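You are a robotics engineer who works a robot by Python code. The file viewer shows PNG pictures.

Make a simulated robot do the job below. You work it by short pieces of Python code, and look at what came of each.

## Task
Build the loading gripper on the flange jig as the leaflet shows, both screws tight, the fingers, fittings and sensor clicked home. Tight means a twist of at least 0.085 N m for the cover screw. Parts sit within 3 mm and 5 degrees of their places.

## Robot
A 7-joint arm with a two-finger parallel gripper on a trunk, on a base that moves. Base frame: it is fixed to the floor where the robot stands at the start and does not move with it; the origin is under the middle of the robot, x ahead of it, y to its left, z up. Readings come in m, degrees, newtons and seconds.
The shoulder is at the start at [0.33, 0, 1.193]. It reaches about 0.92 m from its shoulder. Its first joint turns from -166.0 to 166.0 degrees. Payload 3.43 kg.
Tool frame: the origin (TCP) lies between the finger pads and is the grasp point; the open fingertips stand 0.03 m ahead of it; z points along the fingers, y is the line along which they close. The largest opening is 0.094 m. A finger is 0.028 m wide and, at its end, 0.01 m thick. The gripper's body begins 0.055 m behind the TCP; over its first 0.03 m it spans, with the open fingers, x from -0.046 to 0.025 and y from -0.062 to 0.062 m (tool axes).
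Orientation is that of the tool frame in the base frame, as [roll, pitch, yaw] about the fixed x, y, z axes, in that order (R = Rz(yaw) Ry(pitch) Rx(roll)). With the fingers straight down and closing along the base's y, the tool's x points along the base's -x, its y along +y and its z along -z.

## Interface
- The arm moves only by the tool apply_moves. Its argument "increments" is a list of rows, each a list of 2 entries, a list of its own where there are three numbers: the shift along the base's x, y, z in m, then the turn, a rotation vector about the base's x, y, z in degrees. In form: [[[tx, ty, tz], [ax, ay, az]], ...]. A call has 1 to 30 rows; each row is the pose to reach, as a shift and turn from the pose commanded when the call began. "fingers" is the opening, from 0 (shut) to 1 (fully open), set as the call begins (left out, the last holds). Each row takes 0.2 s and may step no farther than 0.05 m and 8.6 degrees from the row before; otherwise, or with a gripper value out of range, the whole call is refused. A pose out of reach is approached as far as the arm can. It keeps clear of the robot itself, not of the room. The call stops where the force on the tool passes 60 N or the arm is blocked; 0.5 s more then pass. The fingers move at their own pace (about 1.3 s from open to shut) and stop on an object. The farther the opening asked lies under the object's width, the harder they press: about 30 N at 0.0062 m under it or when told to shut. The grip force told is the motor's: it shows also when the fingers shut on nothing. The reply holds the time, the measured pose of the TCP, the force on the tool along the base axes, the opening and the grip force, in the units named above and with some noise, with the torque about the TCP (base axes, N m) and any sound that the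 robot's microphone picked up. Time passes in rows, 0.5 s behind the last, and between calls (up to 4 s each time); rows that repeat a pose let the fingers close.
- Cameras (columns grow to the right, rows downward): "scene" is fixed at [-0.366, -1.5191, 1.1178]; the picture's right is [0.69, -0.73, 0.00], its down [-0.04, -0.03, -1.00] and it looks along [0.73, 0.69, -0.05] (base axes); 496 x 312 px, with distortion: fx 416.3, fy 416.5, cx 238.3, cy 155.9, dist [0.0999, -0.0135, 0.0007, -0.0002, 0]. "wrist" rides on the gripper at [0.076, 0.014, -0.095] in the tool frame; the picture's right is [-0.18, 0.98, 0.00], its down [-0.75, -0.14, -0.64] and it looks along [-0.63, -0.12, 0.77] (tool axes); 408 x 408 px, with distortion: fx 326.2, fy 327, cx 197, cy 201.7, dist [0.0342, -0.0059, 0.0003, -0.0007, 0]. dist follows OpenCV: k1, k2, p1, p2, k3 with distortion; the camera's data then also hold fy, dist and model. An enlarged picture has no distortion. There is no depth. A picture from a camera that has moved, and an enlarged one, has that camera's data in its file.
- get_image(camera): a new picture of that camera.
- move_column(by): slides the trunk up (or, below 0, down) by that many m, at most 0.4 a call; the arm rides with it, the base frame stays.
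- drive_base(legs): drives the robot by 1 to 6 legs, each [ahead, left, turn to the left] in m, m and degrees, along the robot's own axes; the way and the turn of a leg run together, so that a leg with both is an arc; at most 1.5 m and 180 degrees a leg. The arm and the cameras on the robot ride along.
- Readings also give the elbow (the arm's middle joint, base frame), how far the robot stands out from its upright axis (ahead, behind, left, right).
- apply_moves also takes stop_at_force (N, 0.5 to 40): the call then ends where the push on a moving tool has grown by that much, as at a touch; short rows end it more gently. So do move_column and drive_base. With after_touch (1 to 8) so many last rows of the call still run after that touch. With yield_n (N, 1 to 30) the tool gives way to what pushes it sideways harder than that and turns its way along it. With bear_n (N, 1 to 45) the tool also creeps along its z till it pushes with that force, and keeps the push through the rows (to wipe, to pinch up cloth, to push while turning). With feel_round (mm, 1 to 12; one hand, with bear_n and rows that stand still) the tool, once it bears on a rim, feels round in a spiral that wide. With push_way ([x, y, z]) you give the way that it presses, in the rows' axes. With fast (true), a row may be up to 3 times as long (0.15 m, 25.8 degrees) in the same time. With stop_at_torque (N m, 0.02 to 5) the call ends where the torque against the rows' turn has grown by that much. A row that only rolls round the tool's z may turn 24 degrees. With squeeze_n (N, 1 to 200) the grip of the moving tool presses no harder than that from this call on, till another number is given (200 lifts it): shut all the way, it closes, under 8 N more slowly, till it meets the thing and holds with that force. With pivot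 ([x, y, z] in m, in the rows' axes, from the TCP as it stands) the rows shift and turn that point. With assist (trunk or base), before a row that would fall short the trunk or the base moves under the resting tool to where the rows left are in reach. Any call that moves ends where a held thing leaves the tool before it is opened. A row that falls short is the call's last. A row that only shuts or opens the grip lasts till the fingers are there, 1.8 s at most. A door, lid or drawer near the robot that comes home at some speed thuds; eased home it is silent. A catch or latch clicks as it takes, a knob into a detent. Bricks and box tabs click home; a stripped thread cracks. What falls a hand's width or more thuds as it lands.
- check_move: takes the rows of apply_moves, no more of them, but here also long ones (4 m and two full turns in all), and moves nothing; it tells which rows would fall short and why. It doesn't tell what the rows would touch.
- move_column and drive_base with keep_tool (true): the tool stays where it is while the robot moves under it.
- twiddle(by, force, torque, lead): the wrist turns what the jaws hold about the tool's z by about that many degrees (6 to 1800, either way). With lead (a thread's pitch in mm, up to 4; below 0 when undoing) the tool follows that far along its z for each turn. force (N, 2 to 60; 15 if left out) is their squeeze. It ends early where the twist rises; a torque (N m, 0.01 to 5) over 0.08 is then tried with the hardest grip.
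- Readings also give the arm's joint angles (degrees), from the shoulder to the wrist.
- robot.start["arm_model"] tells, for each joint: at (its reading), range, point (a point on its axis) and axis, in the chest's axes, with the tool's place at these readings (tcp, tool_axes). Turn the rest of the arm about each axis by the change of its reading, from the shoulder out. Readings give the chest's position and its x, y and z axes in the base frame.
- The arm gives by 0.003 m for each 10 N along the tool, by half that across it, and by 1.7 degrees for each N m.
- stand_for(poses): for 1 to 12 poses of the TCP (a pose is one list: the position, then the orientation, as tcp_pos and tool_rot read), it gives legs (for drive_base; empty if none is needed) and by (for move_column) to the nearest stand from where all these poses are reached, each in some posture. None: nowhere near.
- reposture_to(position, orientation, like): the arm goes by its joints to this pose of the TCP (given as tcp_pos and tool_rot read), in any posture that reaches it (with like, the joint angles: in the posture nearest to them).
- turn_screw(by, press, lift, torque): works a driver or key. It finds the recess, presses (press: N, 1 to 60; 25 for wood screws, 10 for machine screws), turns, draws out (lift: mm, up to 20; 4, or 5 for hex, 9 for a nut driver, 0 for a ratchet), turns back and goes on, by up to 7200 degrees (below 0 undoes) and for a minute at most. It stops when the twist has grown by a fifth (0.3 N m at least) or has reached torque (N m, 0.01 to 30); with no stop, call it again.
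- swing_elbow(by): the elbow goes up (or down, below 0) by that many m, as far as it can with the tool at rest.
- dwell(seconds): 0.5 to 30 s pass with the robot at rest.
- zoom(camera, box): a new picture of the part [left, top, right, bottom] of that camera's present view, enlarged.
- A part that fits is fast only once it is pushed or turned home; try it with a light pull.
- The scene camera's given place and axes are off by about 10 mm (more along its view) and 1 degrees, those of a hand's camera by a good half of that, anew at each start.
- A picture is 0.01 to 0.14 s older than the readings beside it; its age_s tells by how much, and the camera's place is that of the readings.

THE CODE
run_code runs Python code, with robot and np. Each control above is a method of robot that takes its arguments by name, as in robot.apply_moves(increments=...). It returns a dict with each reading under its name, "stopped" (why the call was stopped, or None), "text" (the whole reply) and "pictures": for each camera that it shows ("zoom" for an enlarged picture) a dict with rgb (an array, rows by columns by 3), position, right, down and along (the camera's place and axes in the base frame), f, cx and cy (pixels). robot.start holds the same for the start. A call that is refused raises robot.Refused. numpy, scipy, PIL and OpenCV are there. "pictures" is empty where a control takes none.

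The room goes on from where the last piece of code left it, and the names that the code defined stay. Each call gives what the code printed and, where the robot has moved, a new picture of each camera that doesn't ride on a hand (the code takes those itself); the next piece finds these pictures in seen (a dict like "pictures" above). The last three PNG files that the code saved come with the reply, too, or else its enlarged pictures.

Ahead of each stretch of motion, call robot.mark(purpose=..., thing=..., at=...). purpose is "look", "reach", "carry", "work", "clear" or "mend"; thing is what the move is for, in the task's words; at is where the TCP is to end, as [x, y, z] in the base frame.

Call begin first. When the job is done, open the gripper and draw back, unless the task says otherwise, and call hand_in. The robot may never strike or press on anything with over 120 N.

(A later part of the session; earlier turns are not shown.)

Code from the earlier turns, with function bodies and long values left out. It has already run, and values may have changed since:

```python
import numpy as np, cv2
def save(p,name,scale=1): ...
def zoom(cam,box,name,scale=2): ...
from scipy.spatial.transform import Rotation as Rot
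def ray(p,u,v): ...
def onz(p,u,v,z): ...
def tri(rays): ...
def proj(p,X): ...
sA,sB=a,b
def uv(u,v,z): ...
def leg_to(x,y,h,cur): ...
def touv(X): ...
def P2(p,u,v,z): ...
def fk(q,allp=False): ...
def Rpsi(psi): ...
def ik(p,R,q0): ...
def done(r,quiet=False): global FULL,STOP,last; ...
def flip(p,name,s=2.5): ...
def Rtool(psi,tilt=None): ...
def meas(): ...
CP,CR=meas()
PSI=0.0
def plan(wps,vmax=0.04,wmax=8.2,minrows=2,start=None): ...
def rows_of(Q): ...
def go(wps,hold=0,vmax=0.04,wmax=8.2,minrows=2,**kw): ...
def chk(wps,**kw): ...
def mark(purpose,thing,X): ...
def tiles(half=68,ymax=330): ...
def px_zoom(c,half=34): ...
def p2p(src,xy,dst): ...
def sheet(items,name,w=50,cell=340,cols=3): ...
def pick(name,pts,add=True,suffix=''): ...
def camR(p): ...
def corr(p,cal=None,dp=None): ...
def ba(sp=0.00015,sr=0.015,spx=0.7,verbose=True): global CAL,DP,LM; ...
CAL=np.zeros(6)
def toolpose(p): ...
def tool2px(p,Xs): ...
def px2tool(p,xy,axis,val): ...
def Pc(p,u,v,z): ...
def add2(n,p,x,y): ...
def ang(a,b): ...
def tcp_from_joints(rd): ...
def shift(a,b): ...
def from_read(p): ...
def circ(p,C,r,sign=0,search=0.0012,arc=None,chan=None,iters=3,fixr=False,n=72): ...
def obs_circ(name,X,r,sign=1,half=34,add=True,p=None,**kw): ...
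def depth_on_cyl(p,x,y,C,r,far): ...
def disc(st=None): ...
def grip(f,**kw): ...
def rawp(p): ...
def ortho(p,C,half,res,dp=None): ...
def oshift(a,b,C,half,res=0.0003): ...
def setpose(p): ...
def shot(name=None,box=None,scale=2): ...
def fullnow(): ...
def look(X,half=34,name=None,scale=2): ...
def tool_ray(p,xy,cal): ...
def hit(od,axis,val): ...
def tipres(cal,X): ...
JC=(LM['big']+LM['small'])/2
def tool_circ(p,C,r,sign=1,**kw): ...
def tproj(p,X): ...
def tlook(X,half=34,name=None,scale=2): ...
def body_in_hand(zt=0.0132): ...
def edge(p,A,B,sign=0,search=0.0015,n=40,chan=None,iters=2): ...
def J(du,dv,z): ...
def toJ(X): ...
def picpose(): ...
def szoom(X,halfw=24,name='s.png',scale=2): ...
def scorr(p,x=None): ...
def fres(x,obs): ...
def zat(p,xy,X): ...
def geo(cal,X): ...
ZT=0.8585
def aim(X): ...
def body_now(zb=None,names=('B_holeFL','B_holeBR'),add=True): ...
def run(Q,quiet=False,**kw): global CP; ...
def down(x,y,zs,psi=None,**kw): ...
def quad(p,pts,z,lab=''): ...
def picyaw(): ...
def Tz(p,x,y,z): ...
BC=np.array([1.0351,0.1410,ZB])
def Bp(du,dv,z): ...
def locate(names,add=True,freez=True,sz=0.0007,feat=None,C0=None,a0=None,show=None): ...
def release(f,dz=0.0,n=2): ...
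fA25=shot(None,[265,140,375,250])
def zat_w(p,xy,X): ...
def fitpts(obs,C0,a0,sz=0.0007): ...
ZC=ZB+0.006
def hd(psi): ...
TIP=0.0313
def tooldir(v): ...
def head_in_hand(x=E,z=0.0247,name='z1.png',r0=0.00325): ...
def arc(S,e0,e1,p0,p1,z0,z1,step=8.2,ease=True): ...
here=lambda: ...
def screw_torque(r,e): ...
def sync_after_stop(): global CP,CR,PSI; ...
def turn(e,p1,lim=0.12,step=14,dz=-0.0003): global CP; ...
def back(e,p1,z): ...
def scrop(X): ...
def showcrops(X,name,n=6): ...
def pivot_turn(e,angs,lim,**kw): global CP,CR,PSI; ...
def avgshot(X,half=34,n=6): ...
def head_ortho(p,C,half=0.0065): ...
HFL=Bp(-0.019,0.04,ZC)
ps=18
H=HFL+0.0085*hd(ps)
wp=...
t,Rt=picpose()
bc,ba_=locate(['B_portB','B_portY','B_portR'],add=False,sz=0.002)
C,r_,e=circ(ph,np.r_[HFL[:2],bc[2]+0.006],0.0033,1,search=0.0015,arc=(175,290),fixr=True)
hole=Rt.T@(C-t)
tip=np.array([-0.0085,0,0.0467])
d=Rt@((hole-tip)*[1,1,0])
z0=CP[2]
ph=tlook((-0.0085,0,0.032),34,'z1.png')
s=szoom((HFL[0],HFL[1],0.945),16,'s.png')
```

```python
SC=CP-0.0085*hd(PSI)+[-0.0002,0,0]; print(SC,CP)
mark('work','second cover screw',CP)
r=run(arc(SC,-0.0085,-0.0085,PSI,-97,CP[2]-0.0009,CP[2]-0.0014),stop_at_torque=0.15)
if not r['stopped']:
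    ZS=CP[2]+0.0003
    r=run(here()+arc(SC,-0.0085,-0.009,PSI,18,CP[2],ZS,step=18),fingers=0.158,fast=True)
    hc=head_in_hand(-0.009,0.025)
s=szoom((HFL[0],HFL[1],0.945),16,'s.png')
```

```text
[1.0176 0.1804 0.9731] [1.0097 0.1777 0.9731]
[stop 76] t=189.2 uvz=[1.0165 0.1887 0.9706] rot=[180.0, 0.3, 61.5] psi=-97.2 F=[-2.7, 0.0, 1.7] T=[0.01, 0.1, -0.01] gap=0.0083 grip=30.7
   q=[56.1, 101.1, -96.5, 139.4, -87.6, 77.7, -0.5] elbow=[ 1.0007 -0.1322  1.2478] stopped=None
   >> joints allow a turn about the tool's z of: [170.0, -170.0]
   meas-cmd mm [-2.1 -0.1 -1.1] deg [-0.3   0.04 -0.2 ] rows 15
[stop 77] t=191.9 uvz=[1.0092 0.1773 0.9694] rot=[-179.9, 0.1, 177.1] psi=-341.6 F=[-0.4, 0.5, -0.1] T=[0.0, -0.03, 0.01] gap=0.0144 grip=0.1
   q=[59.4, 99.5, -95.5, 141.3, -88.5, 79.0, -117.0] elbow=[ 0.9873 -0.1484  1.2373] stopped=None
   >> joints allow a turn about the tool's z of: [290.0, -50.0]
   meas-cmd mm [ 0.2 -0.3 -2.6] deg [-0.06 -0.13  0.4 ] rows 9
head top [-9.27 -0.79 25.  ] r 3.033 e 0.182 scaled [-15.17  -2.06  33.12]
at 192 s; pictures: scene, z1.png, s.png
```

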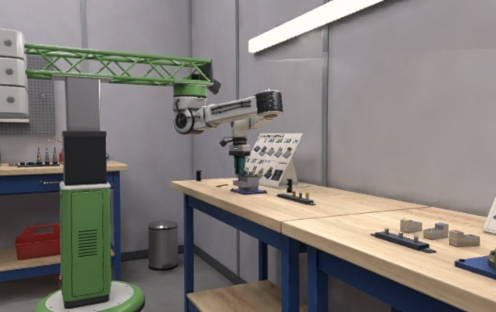

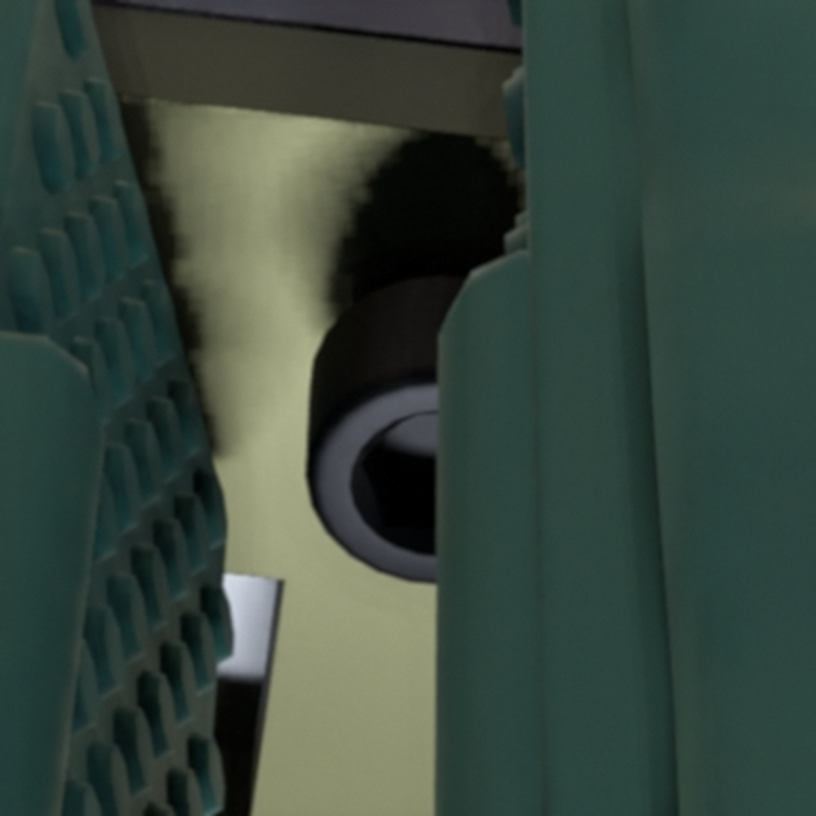

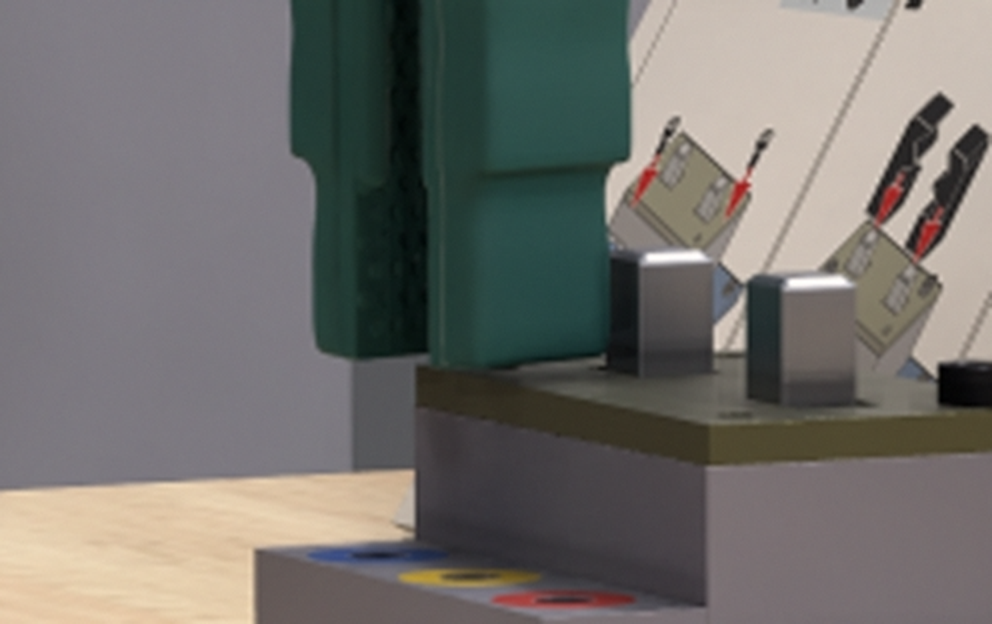

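```python
SC=SC+np.array([-0.0003,0.0002,0]); ZS+=0.0002
n2=1
for i in range(14):
    r=turn(-0.009,-99,lim=0.105,step=14 if n2<10 else 11); n2+=1
    if r['stopped']: break
    back(-0.009,18,ZS)
print(n2)
s=szoom((HFL[0],HFL[1],0.945),16,'s.png')
pa=avgshot(np.r_[HFL[:2],ZC+0.006]); save(pa,'z1.png',2)
```

```text
turn: psi -99.0 z 0.9689 F [-3.6 -1.5  1.7] Tz -0.03 about screw -0.0 gap 0.0085 t 195.1 None []
  back: z 0.9693 F [-0.4  0.3  0.2] gap 0.0145 t 197.6 None
turn: psi -99.0 z 0.9694 F [-1.3  1.3  0.9] Tz 0.01 about screw 0.023 gap 0.0082 t 200.6 None []
  back: z 0.9701 F [ 0.3 -0.1 -0.2] gap 0.0144 t 203.2 None
turn: psi -99.0 z 0.969 F [-3.4  0.6 -0.3] Tz -0.01 about screw 0.021 gap 0.0085 t 206.3 None []
  back: z 0.9699 F [ 0.1  0.6 -0.4] gap 0.0145 t 208.9 None
turn: psi -99.0 z 0.9696 F [-3.8  2.2  0.8] Tz -0.03 about screw 0.006 gap 0.0085 t 211.9 None []
  back: z 0.9712 F [-1.3  0.3  0.6] gap 0.0143 t 215.0 None
turn: psi -99.0 z 0.9707 F [-2.5 -3.2  0.7] Tz -0.03 about screw -0.012 gap 0.0085 t 218.1 None []
  back: z 0.9707 F [ 1.2  0.  -0.4] gap 0.015 t 221.2 None
turn: psi -99.0 z 0.9693 F [-1.3 -1.7  0.3] Tz -0.02 about screw -0.011 gap 0.0085 t 224.2 None []
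  back: z 0.9707 F [0.4 0.4 0.2] gap 0.0144 t 226.8 None
turn: psi -99.0 z 0.9693 F [-3.6 -1.3 -0.8] Tz -0.02 about screw 0.01 gap 0.0086 t 229.8 None []
  back: z 0.9694 F [ 0.4 -0.   0.5] gap 0.0145 t 232.3 None
turn: psi -99.0 z 0.9681 F [-3.8 -1.   0.4] Tz -0.06 about screw -0.028 gap 0.0087 t 235.4 None []
  back: z 0.9683 F [-0.4  0.  -0.1] gap 0.0143 t 237.9 None
turn: psi -99.0 z 0.9705 F [-2.4 -1.8  1.1] Tz 0.0 about screw 0.019 gap 0.0086 t 240.9 None []
  back: z 0.9687 F [-0.6  0.5 -0.1] gap 0.0148 t 243.3 None
turn: psi -99.0 z 0.9702 F [-3.7  2.   1.1] Tz -0.01 about screw 0.026 gap 0.0089 t 246.8 None []
  back: z 0.9703 F [ 0.   0.5 -0.2] gap 0.0144 t 249.6 None
turn: psi -99.0 z 0.9689 F [-2.6 -2.   1.6] Tz 0.01 about screw 0.03 gap 0.0089 t 253.0 None []
  back: z 0.9695 F [0.1 0.  0. ] gap 0.0146 t 255.6 None
turn: psi -9.7 z 0.9695 F [-1.4 -0.2 -0.5] Tz 0.0 about screw 0.004 gap 0.0079 t 258.4 stopped in row 5: the torque grew by the amount asked; the commanded pose is now the measured one []
13
at 258 s; pictures: scene, s.png, z1.png
```

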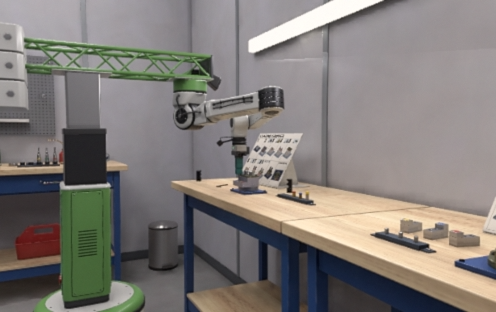

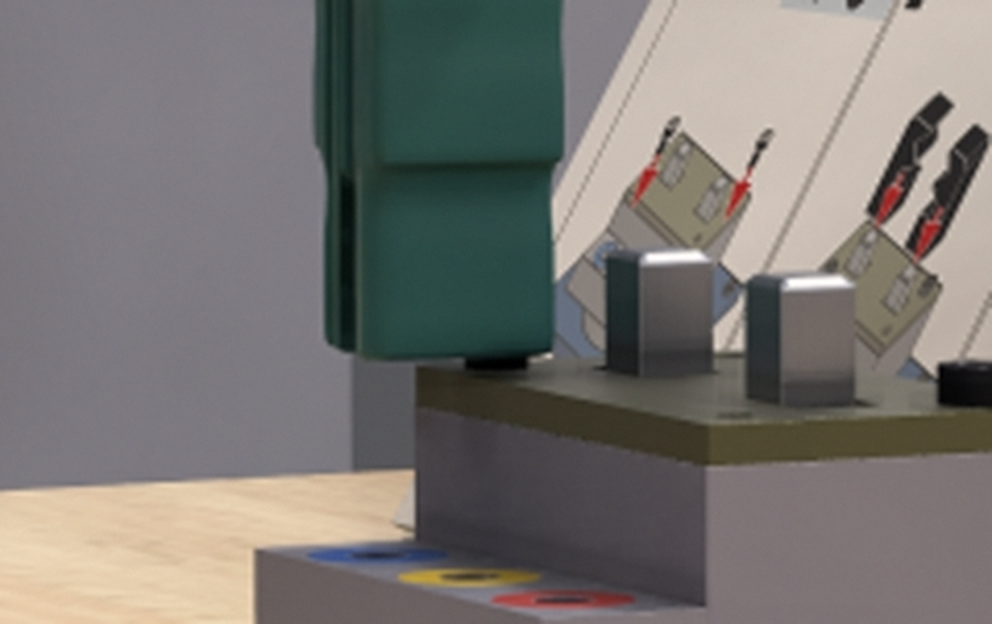

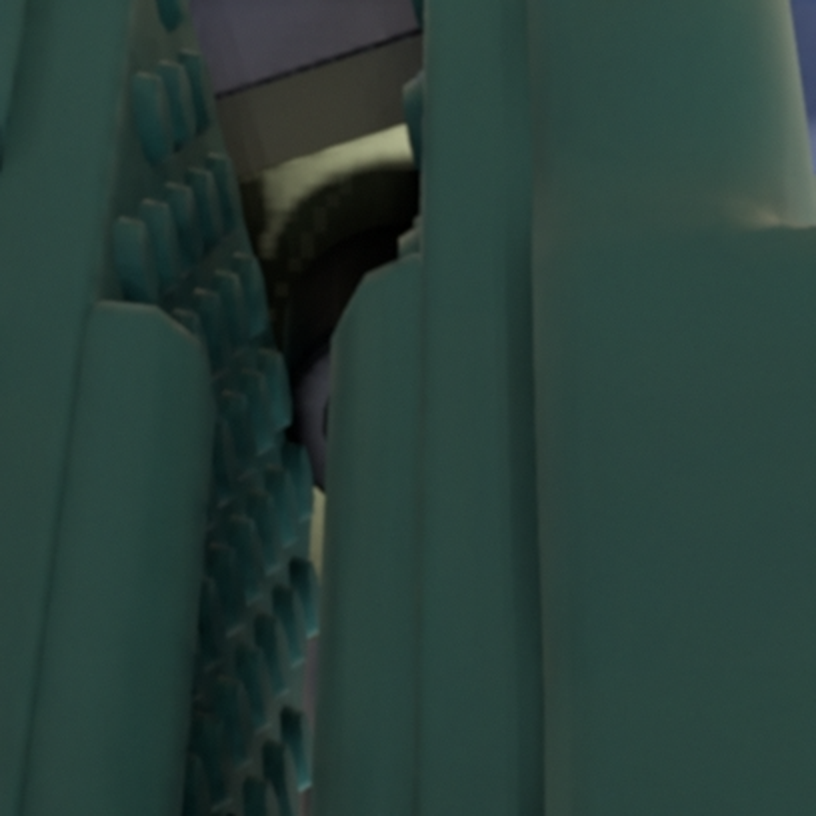

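```python
r=pivot_turn(-0.009,[5,13,21,29,37,45,50],0.2)
r=pivot_turn(-0.009,[4,8,12,16,20,24],0.11)
```

```text
[stop 101] t=261.4 uvz=[1.0118 0.1898 0.9708] rot=[-179.8, 0.0, 99.3] psi=-59.4 F=[1.0, 0.6, 0.9] T=[0.07, -0.04, 0.13] gap=0.0082 grip=30.1
   q=[55.7, 98.3, -99.0, 140.2, -91.5, 77.9, -36.6] elbow=[ 1.0066 -0.1322  1.2482] stopped=None
   >> joints allow a turn about the tool's z of: [210.0, -130.0]
  psi -59.69999999999999 dur 3.0 about screw 0.12
[stop 102] t=262.8 uvz=[1.0155 0.1888 0.9702] rot=[-180.0, -0.2, 75.2] psi=-83.5 F=[0.4, -0.1, 1.0] T=[0.01, -0.05, 0.01] gap=0.0082 grip=30.7
   q=[55.7, 98.0, -98.8, 139.6, -91.4, 78.1, -13.2] elbow=[ 1.0055 -0.1331  1.2406] stopped=None
   >> joints allow a turn about the tool's z of: [180.0, -160.0]
  psi -83.69999999999999 dur 1.4 about screw 0.006
at 263 s; pictures: scene
```

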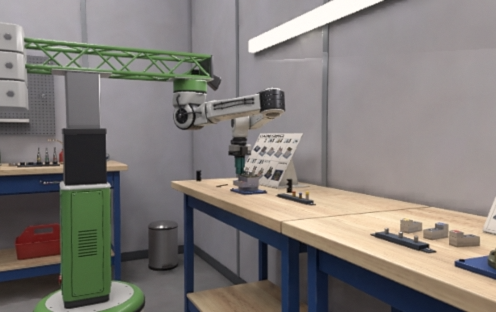

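```python
FB=np.array([1.1931,0.0443,0]); print('finger top',zat(sA,(268,96),FB),'bottom',zat(sA,(270,289),FB))
mark('clear','second cover screw',(CP[0],CP[1],1.0))
release(0.2,n=1)
ps=-44.3
wp=[(CP[0]+0.001,CP[1],1.0,PSI+1),(1.11,0.11,1.008,-62),(FB[0],FB[1],0.975,ps)]
mark('reach','right gripper finger',(FB[0],FB[1],0.938))
go(wp[:1]+wp[1:],hold=2,vmax=0.032)
w23=shot('w23.png')
fz=look((FB[0],FB[1],0.895),75,'z1.png')
s=szoom((JC[0],JC[1],0.925),20,'s.png')
```

```text
finger top (np.float64(0.9214), -1.24) bottom (np.float64(0.8589), -0.34)
[stop 103] t=263.8 uvz=[1.0156 0.1887 0.9699] rot=[-180.0, -0.2, 75.1] psi=-83.6 F=[0.4, -0.1, 0.4] T=[0.0, -0.01, -0.01] gap=0.0182 grip=0.1
   q=[55.7, 97.9, -98.9, 139.5, -91.5, 78.1, -13.1] elbow=[ 1.0068 -0.1339  1.2449] stopped=None
   >> mean force: [0.15, 0.07, 0.17]
   >> joints allow a turn about the tool's z of: [180.0, -160.0]
   meas-cmd mm [-0.6 -0.8 -2.1] deg [0.2  0.02 0.1 ] rows 1
[stop 104] t=266.6 uvz=[1.193  0.0441 0.9727] rot=[-179.8, -0.2, 114.4] psi=-44.3 F=[0.2, 1.8, -0.5] T=[0.01, 0.01, 0.03] gap=0.0182 grip=0.1
   q=[66.3, 94.6, -97.3, 103.9, -87.1, 82.0, -98.6] elbow=[ 0.9496 -0.1746  1.2231] stopped=None
   >> mean force: [-0.13, -0.08, 0.16]
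   >> joints allow a turn about the tool's z of: [270.0, -70.0]
   meas-cmd mm [-0.1 -0.2 -2.3] deg [-0.    0.28  0.  ] rows 13
at 267 s; pictures: scene, w23.png, z1.png, s.png
```

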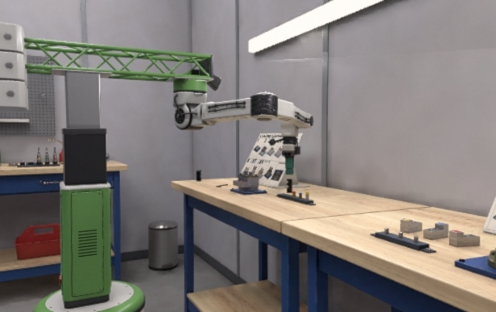

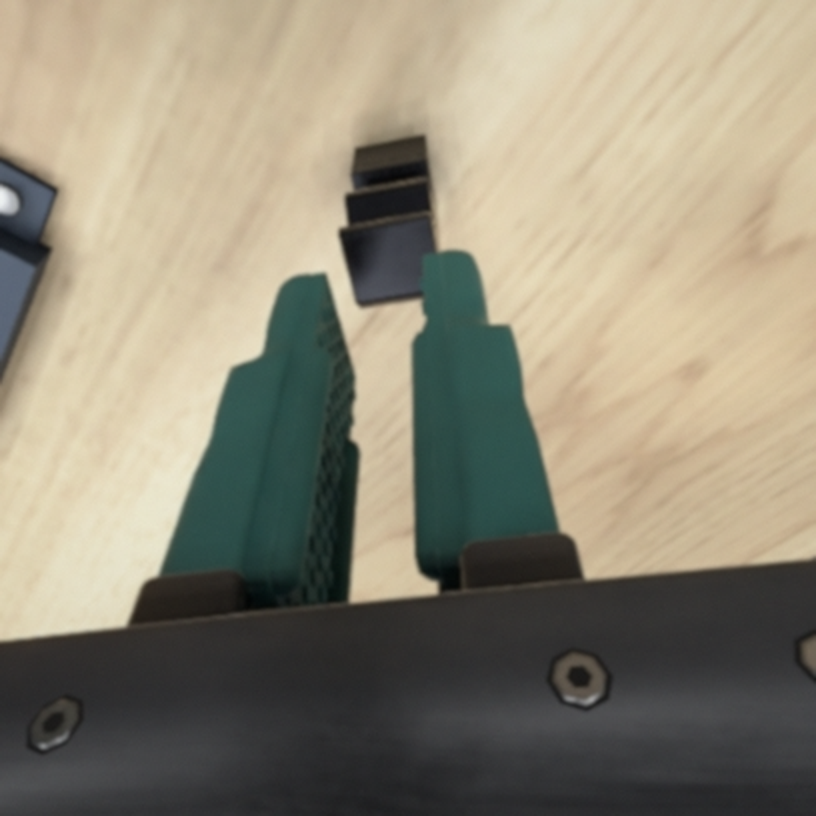

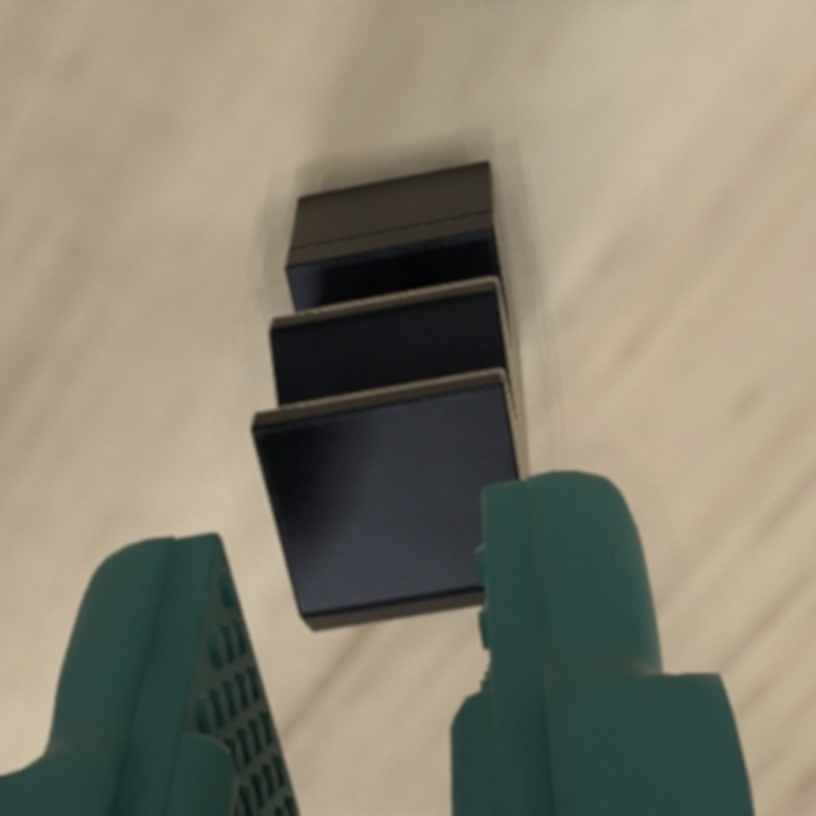

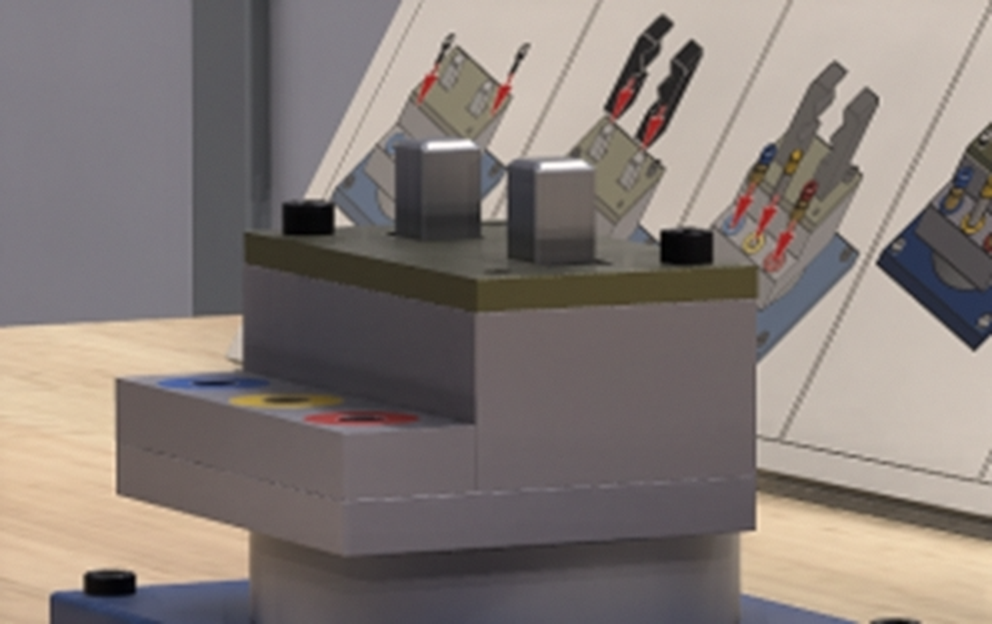

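```python
a_,b_=Pc(fz,299,197,ZT),Pc(fz,490,161,ZT); d=b_-a_; an=np.degrees(np.arctan2(d[1],d[0]))+90; print(a_,b_,np.linalg.norm(d),an)
nv=np.array([np.cos(np.radians(an)),np.sin(np.radians(an)),0]); c=(a_+b_)/2-0.011*nv; print(c)
for z in (0.9205,0.9215):
    a2,b2=Pc(fz,252,429,z),Pc(fz,503,383,z); d2=b2-a2; print(z,(a2+b2)/2-0.011*nv,np.linalg.norm(d2),np.degrees(np.arctan2(d2[1],d2[0]))+90)
print(picyaw())
ZF=0.9212
T=aim((c[0],c[1],ZF-0.019+TIP)); ps=PSI+an-picyaw()
mark('reach','right gripper finger',T)
Q=[[T[0],T[1],z,ps,0,0,0] for z in (CP[2]-0.002,CP[2]-0.005,CP[2]-0.009,CP[2]-0.015,CP[2]-0.024,T[2]+0.007,T[2]+0.002,T[2])]
run(Q,fingers=0.40)
grip(0.0)
tg=picpose()[0]; print(tg)
fh=tlook((0.011,0,0.06),60,'z1.png')
```

```text
[1.1778 0.0438 0.8585] [1.193  0.0593 0.8585] 0.0216768601712992 135.65493182292747
[1.1933 0.0439 0.8585]
0.9205 [1.1925 0.0446 0.9205] 0.021577084765222423 136.31947788087626
0.9215 [1.1923 0.045  0.9215] 0.021424343944707547 136.31947788087706
135.68103943289657
[stop 105] t=268.5 uvz=[1.1944 0.0448 0.9342] rot=[-179.8, -0.2, 114.4] psi=-44.3 F=[-0.1, 0.3, 0.1] T=[-0.01, -0.01, -0.01] gap=0.0372 grip=0.1
   q=[65.6, 91.6, -100.8, 103.0, -90.7, 79.4, -98.4] elbow=[ 0.9543 -0.1707  1.1998] stopped=None
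   >> joints allow a turn about the tool's z of: [270.0, -70.0]
   meas-cmd mm [ 0.3  0.3 -1.4] deg [-0.    0.28  0.03] rows 8
[stop 106] t=269.5 uvz=[1.1926 0.0442 0.9339] rot=[-179.9, -0.2, 114.4] psi=-44.3 F=[0.1, -0.1, -0.4] T=[0.01, -0.03, -0.02] gap=0.0217 grip=30.1
   q=[65.6, 91.6, -100.7, 103.1, -90.7, 79.4, -98.3] elbow=[ 0.9543 -0.1707  1.1998] stopped=None
   >> mean force: [0.27, -0.47, 0.23]
   >> joints allow a turn about the tool's z of: [270.0, -70.0]
   meas-cmd mm [-1.5 -0.3 -1.7] deg [0.07 0.21 0.03] rows 1
[1.1926 0.0444 0.9334]
at 270 s; pictures: scene, z1.png
```

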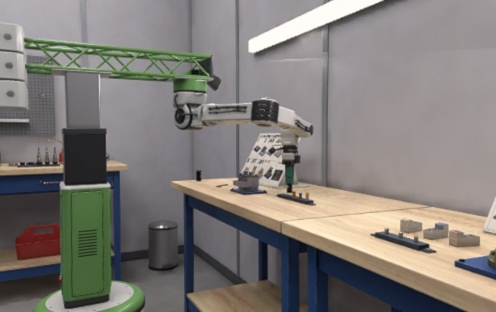

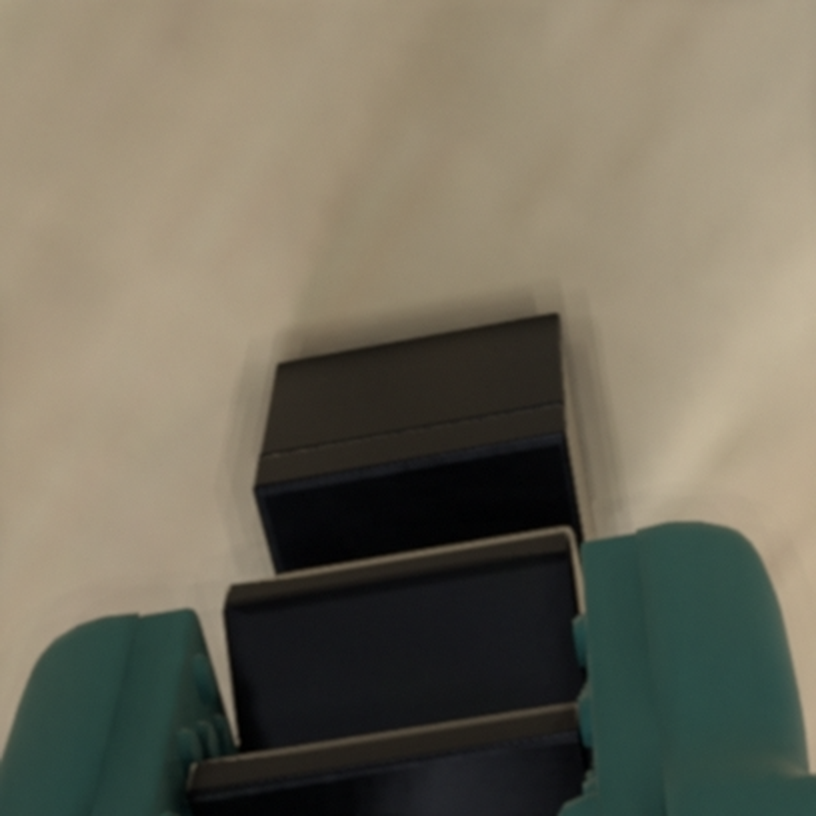

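```python
a_,b_=Tz(fh,277,364,0.0749),Tz(fh,559,313,0.0749); print(a_*1000,b_*1000,np.linalg.norm(a_-b_))
fin=(a_+b_)/2-[0.0108,0,0]; print(fin)
JA=0.25; RJ=Rot.from_euler('z',JA,degrees=True).as_matrix()
H=Bp(0,-0.024,1.036)
wp=[(CP[0]-0.003,CP[1]+0.001,0.985,PSI-1),(1.12,0.08,1.05,-68),(H[0]+0.012,H[1]-0.003,1.052,-87),(H[0]+0.0005,H[1],1.038,-90+JA)]
mark('carry','right gripper finger',(H[0],H[1],1.012))
go(wp,hold=2,vmax=0.032)
w24=shot('w24.png'); fh=tlook((0.011,0,0.075),45,'z1.png')
s=szoom((BC[0],BC[1]-0.02,0.96),18,'s.png')
```

```text
[  9.8466 -10.8833  74.9   ] [ 9.8685 10.8521 74.9   ] 0.021735442189182313
[-0.0009 -0.      0.0749]
[stop 107] t=272.3 uvz=[1.0341 0.1165 1.036 ] rot=[-179.8, 0.0, 68.9] psi=-89.8 F=[-0.2, -0.8, -1.3] T=[0.03, 0.0, 0.03] gap=0.0217 grip=30.1
   q=[73.4, 105.7, -89.4, 136.1, -78.4, 79.2, -28.5] elbow=[ 0.9054 -0.1837  1.2971] stopped=None
   >> mean force: [0.23, 0.02, -1.7]
   >> joints allow a turn about the tool's z of: [120.0, -140.0]
   meas-cmd mm [-1.6 -0.5 -2. ] deg [-0.    0.2  -0.05] rows 12
at 272 s; pictures: scene, w24.png, z1.png, s.png
```

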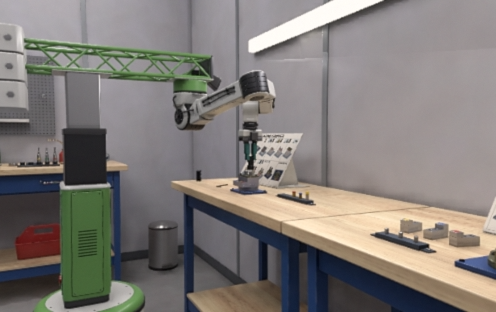

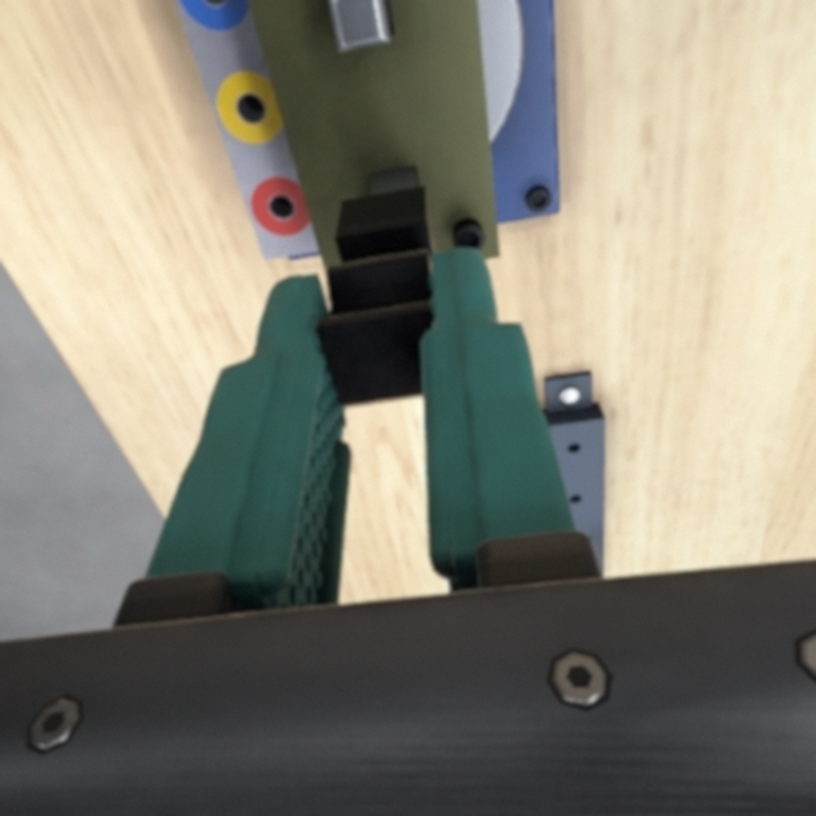

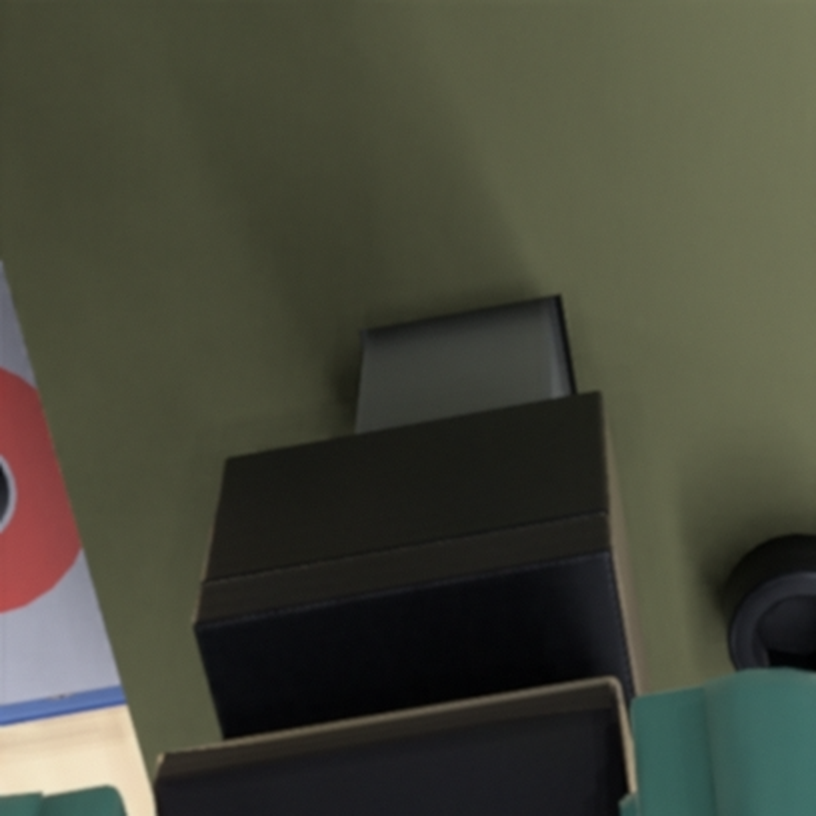

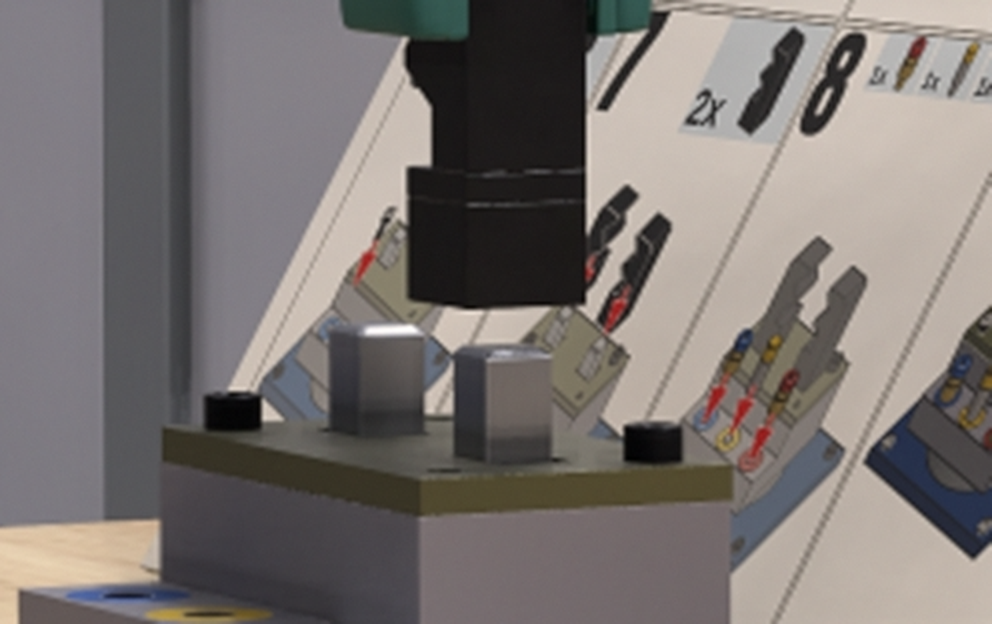

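```python
t,Rt=picpose()
bc,ba_=locate(['B_portY','B_portR'],add=False,sz=0.0007)
w1_,w2_=Pc(fh,361,331,bc[2]+0.006),Pc(fh,560,294,bc[2]+0.006); print('window edge',(w1_-bc)*1000,(w2_-bc)*1000)
a_,b_=Tz(fh,226,458,0.0749),Tz(fh,600,391,0.0749); print(a_*1000,b_*1000); fin=(a_+b_)/2-[0.0108,0,0]
post=bc+RJ@np.array([-0.0001,-0.024,0.0235]); fw=t+Rt@fin; d=post-fw; print('post',post,'finger',fw,d*1000,picyaw(),ba_)
print('scene lateral: finger',zat(s,((408+585)/2,303),post),'post',zat(s,((454+552)/2,350),post),'d.right',d@np.array([0.83,-0.56,0])*1000)
```

```text
B_portY: [0.9928 0.1402 0.9105] d=[-0.32 -0.66] r=4.19 e=0.010
  B_portR: [0.9929 0.1082 0.9105] d=[-0.39 -0.6 ] r=4.18 e=0.007
  located [1.0347 0.1402 0.9303] yaw 0.16 res px [-0.1 -0.1  0.1  0.1]
window edge [ -6.1059 -16.6829   6.    ] [  6.8179 -16.6146   6.    ]
[  9.9486 -10.8513  74.9   ] [ 9.9327 10.7595 74.9   ]
post [1.0347 0.1162 0.9538] finger [1.0333 0.1159 0.9614] [ 1.4199  0.3646 -7.6251] 90.14759150991185 0.15957479104922584
scene lateral: finger (np.float64(0.9618), -1.29) post (np.float64(0.9541), -0.24) d.right 0.9743680918486297
at 272 s; pictures: 475_zoom.png, 476_zoom.png
```

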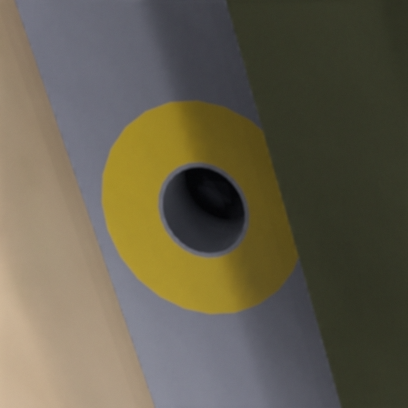

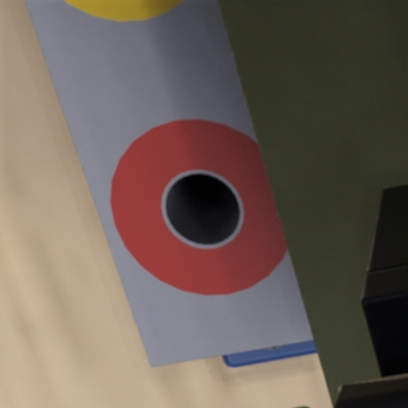

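```python
z0=CP[2]
mark('carry','right gripper finger',(CP[0],CP[1],z0-0.025))
r=down(CP[0]+0.00145,CP[1]+0.00035,z0-np.array([0.002,0.005,0.008,0.011,0.015,0.019,0.022,0.025,0.027,0.029]),stop_at_force=8)
print(picpose()[0], t[2]-picpose()[0][2])
fh=tlook((0.011,0,0.075),45,'z1.png')
s=szoom((BC[0],BC[1]-0.02,0.96),18,'s.png')
```

```text
[stop 108] t=274.8 uvz=[1.0358 0.1169 1.0145] rot=[-179.8, 0.1, 68.9] psi=-89.8 F=[-0.6, -0.4, -1.2] T=[0.03, 0.07, -0.02] gap=0.0217 grip=30.6
   q=[72.2, 103.8, -93.2, 136.1, -82.4, 78.0, -27.4] elbow=[ 0.9104 -0.1807  1.2811] stopped=stopped in row 10: the force on the tool changed by as much as was asked; the commanded pose now lies on the row's line, as far along as the tool got
   >> joints allow a turn about the tool's z of: [190.0, -140.0]
   >> heard: snap
   >> stopped in row 10: the force on the tool changed by as much as was asked; the commanded pose now lies on the row's line, as far along as the tool got
   meas-cmd mm [-1.4 -0.4  5.5] deg [-0.1   0.2  -0.05] rows 10
[1.0358 0.1171 1.0137] 0.022611046566861193
at 275 s; pictures: scene, z1.png, s.png
```

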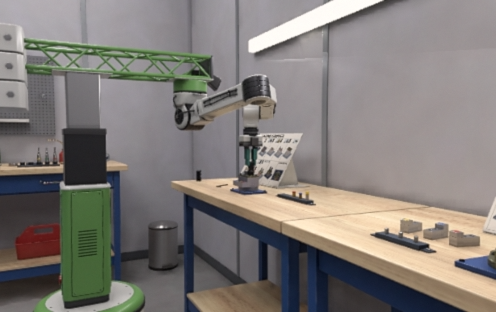

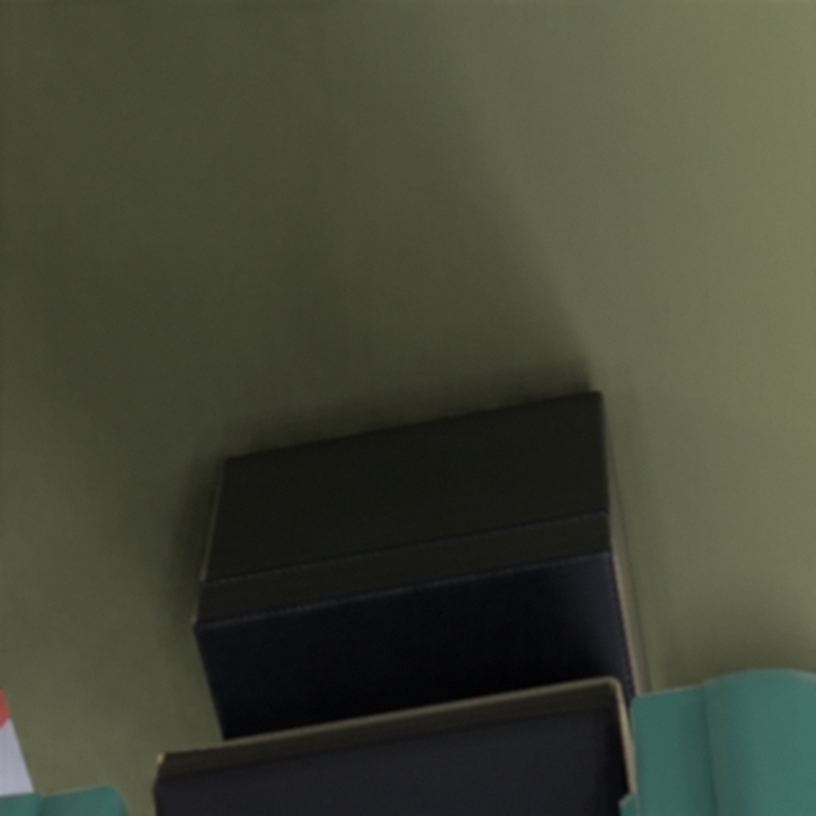

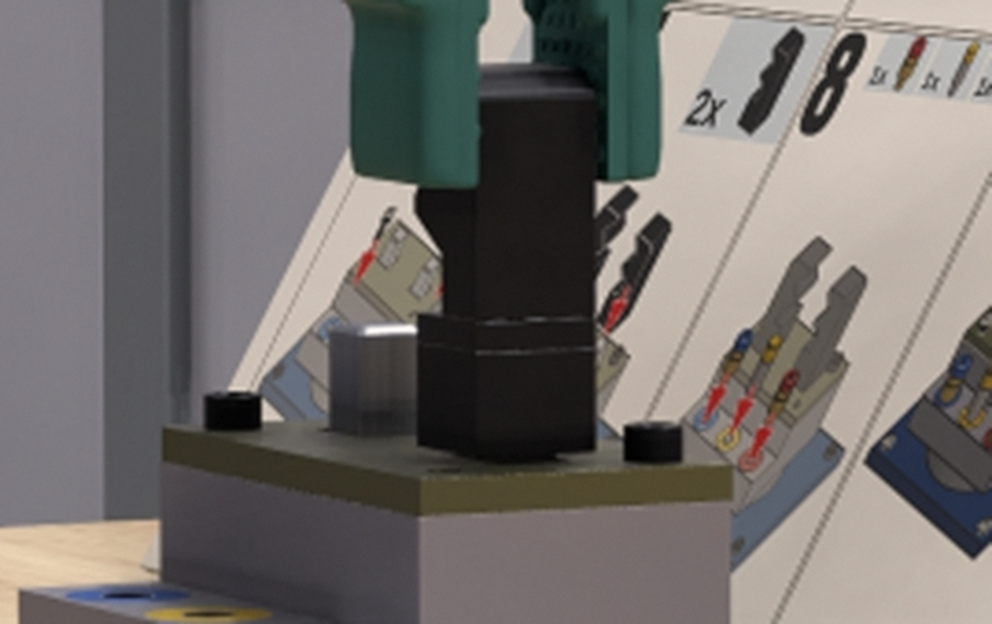

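```python
mark('work','right gripper finger',CP)
x,y,z=CP
r=run([[x,y-0.001,z,PSI,0,0,0],[x,y-0.002,z,PSI,0,0,0],[x,y-0.002,z+0.001,PSI,0,0,0]]+[[x,y-0.002,z+0.0022,PSI,0,0,0]]*3)
s=szoom((BC[0],BC[1]-0.02,0.96),18,'s.png')
t,Rt=picpose(); bc,ba_=locate(['B_portY','B_portR'],add=False,sz=0.0007)
fh=tlook((0.011,0,0.075),45,'z1.png')
print('finger foot rel. body',RJ.T@(t+Rt@fin-bc)*1000)
```

```text
[stop 109] t=276.1 uvz=[1.036  0.1165 1.0142] rot=[-179.7, 0.0, 68.9] psi=-89.8 F=[-1.1, 0.7, -6.1] T=[0.07, 0.03, -0.04] gap=0.0217 grip=29.8
   q=[72.5, 103.8, -93.2, 136.0, -82.3, 78.0, -27.8] elbow=[ 0.9119 -0.1847  1.2804] stopped=None
   >> mean force: [-0.47, 0.3, -5.64]
   >> joints allow a turn about the tool's z of: [180.0, -140.0]
   meas-cmd mm [-1.2  1.1 -3.5] deg [-0.    0.3  -0.05] rows 6
  B_portY: [0.9929 0.1401 0.9105] d=[-0.17 -0.76] r=4.22 e=0.010
  B_portR: [0.9931 0.1079 0.9105] d=[-0.18 -0.87] r=4.20 e=0.008
  located [1.035  0.1403 0.9309] yaw 0.25 res px [ 0.   0.2 -0.  -0.2]
finger foot rel. body [  0.404  -25.2531   7.9326]
at 276 s; pictures: scene, s.png, z1.png
```

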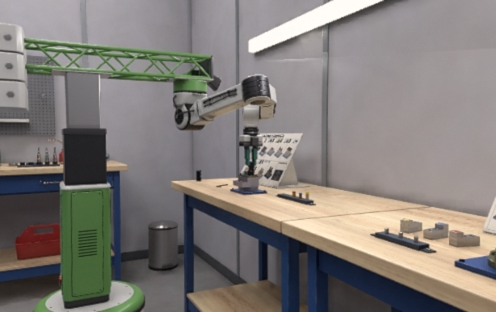

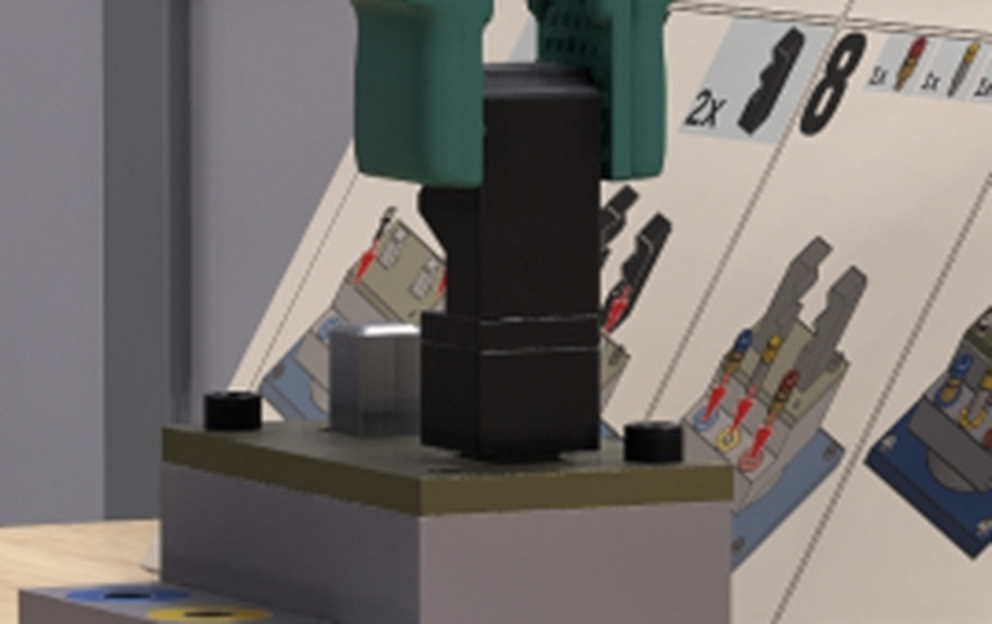

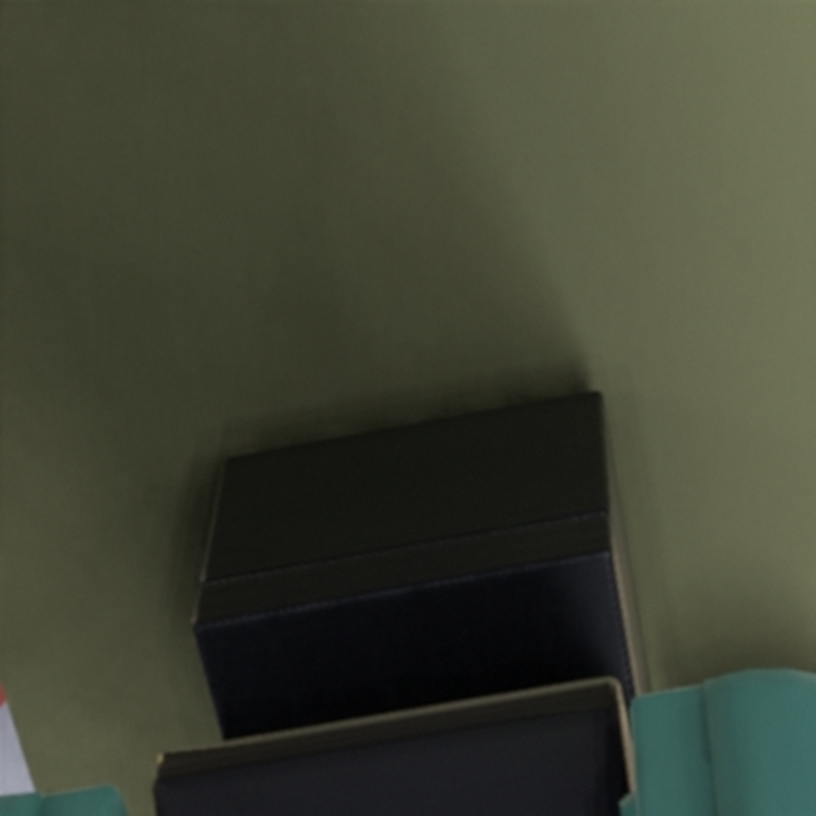

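```python
cA=Pc(fA25,279,54,ZT); cB=Pc(fA25,40,57,ZT); d=cA-cB; an=np.degrees(np.arctan2(d[1],d[0])); print(cA,an)
FA=cA-0.011*np.array([np.cos(np.radians(an)),np.sin(np.radians(an)),0])-0.011*np.array([np.cos(np.radians(an+90)),np.sin(np.radians(an+90)),0]); print(FA)
mark('clear','right gripper finger',(CP[0],CP[1],1.05))
release(0.42,dz=-0.0015,n=2)
wp=[(CP[0]-0.001,CP[1]+0.004,1.055,PSI+2),(1.0,0.38,1.055,-28),(FA[0],FA[1]-0.03,1.005,37),(FA[0],FA[1],0.972,an)]
mark('reach','left gripper finger',(FA[0],FA[1],0.934))
chk(wp)
go(wp,hold=2)
w25=shot('w25.png')
fz=look((FA[0],FA[1],0.895),70,'z1.png')
```

```text
[0.9808 0.6849 0.8585] 45.45931430256055
[0.981  0.6693 0.8585]
[stop 110] t=277.0 uvz=[1.0367 0.1158 1.0143] rot=[179.7, 0.1, 68.8] psi=-89.9 F=[0.2, 0.6, 0.3] T=[-0.01, -0.01, 0.01] gap=0.0398 grip=0.0
   q=[72.5, 103.9, -93.0, 136.3, -82.6, 77.9, -27.4] elbow=[ 0.9089 -0.1829  1.2863] stopped=None
   >> joints allow a turn about the tool's z of: [190.0, -140.0]
   meas-cmd mm [-0.5  0.4 -1.9] deg [-0.1  -0.3  -0.15] rows 2
20 rows: every row is in reach
[stop 111] t=281.6 uvz=[0.9788 0.6689 0.9681] rot=[-179.8, -0.1, -155.6] psi=-314.3 F=[-2.0, -0.1, 0.4] T=[-0.01, 0.0, 0.05] gap=0.0398 grip=0.1
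   q=[-28.1, 93.2, -98.1, 75.1, -84.8, 83.1, -123.1] elbow=[1.0782 0.3565 1.2088] stopped=None
   >> mean force: [-0.02, 0.03, -0.11]
   >> joints allow a turn about the tool's z of: [300.0, -40.0]
   meas-cmd mm [-2.2 -0.4 -3.9] deg [-0.21 -0.07  0.24] rows 22
at 282 s; pictures: scene, w25.png, z1.png
```

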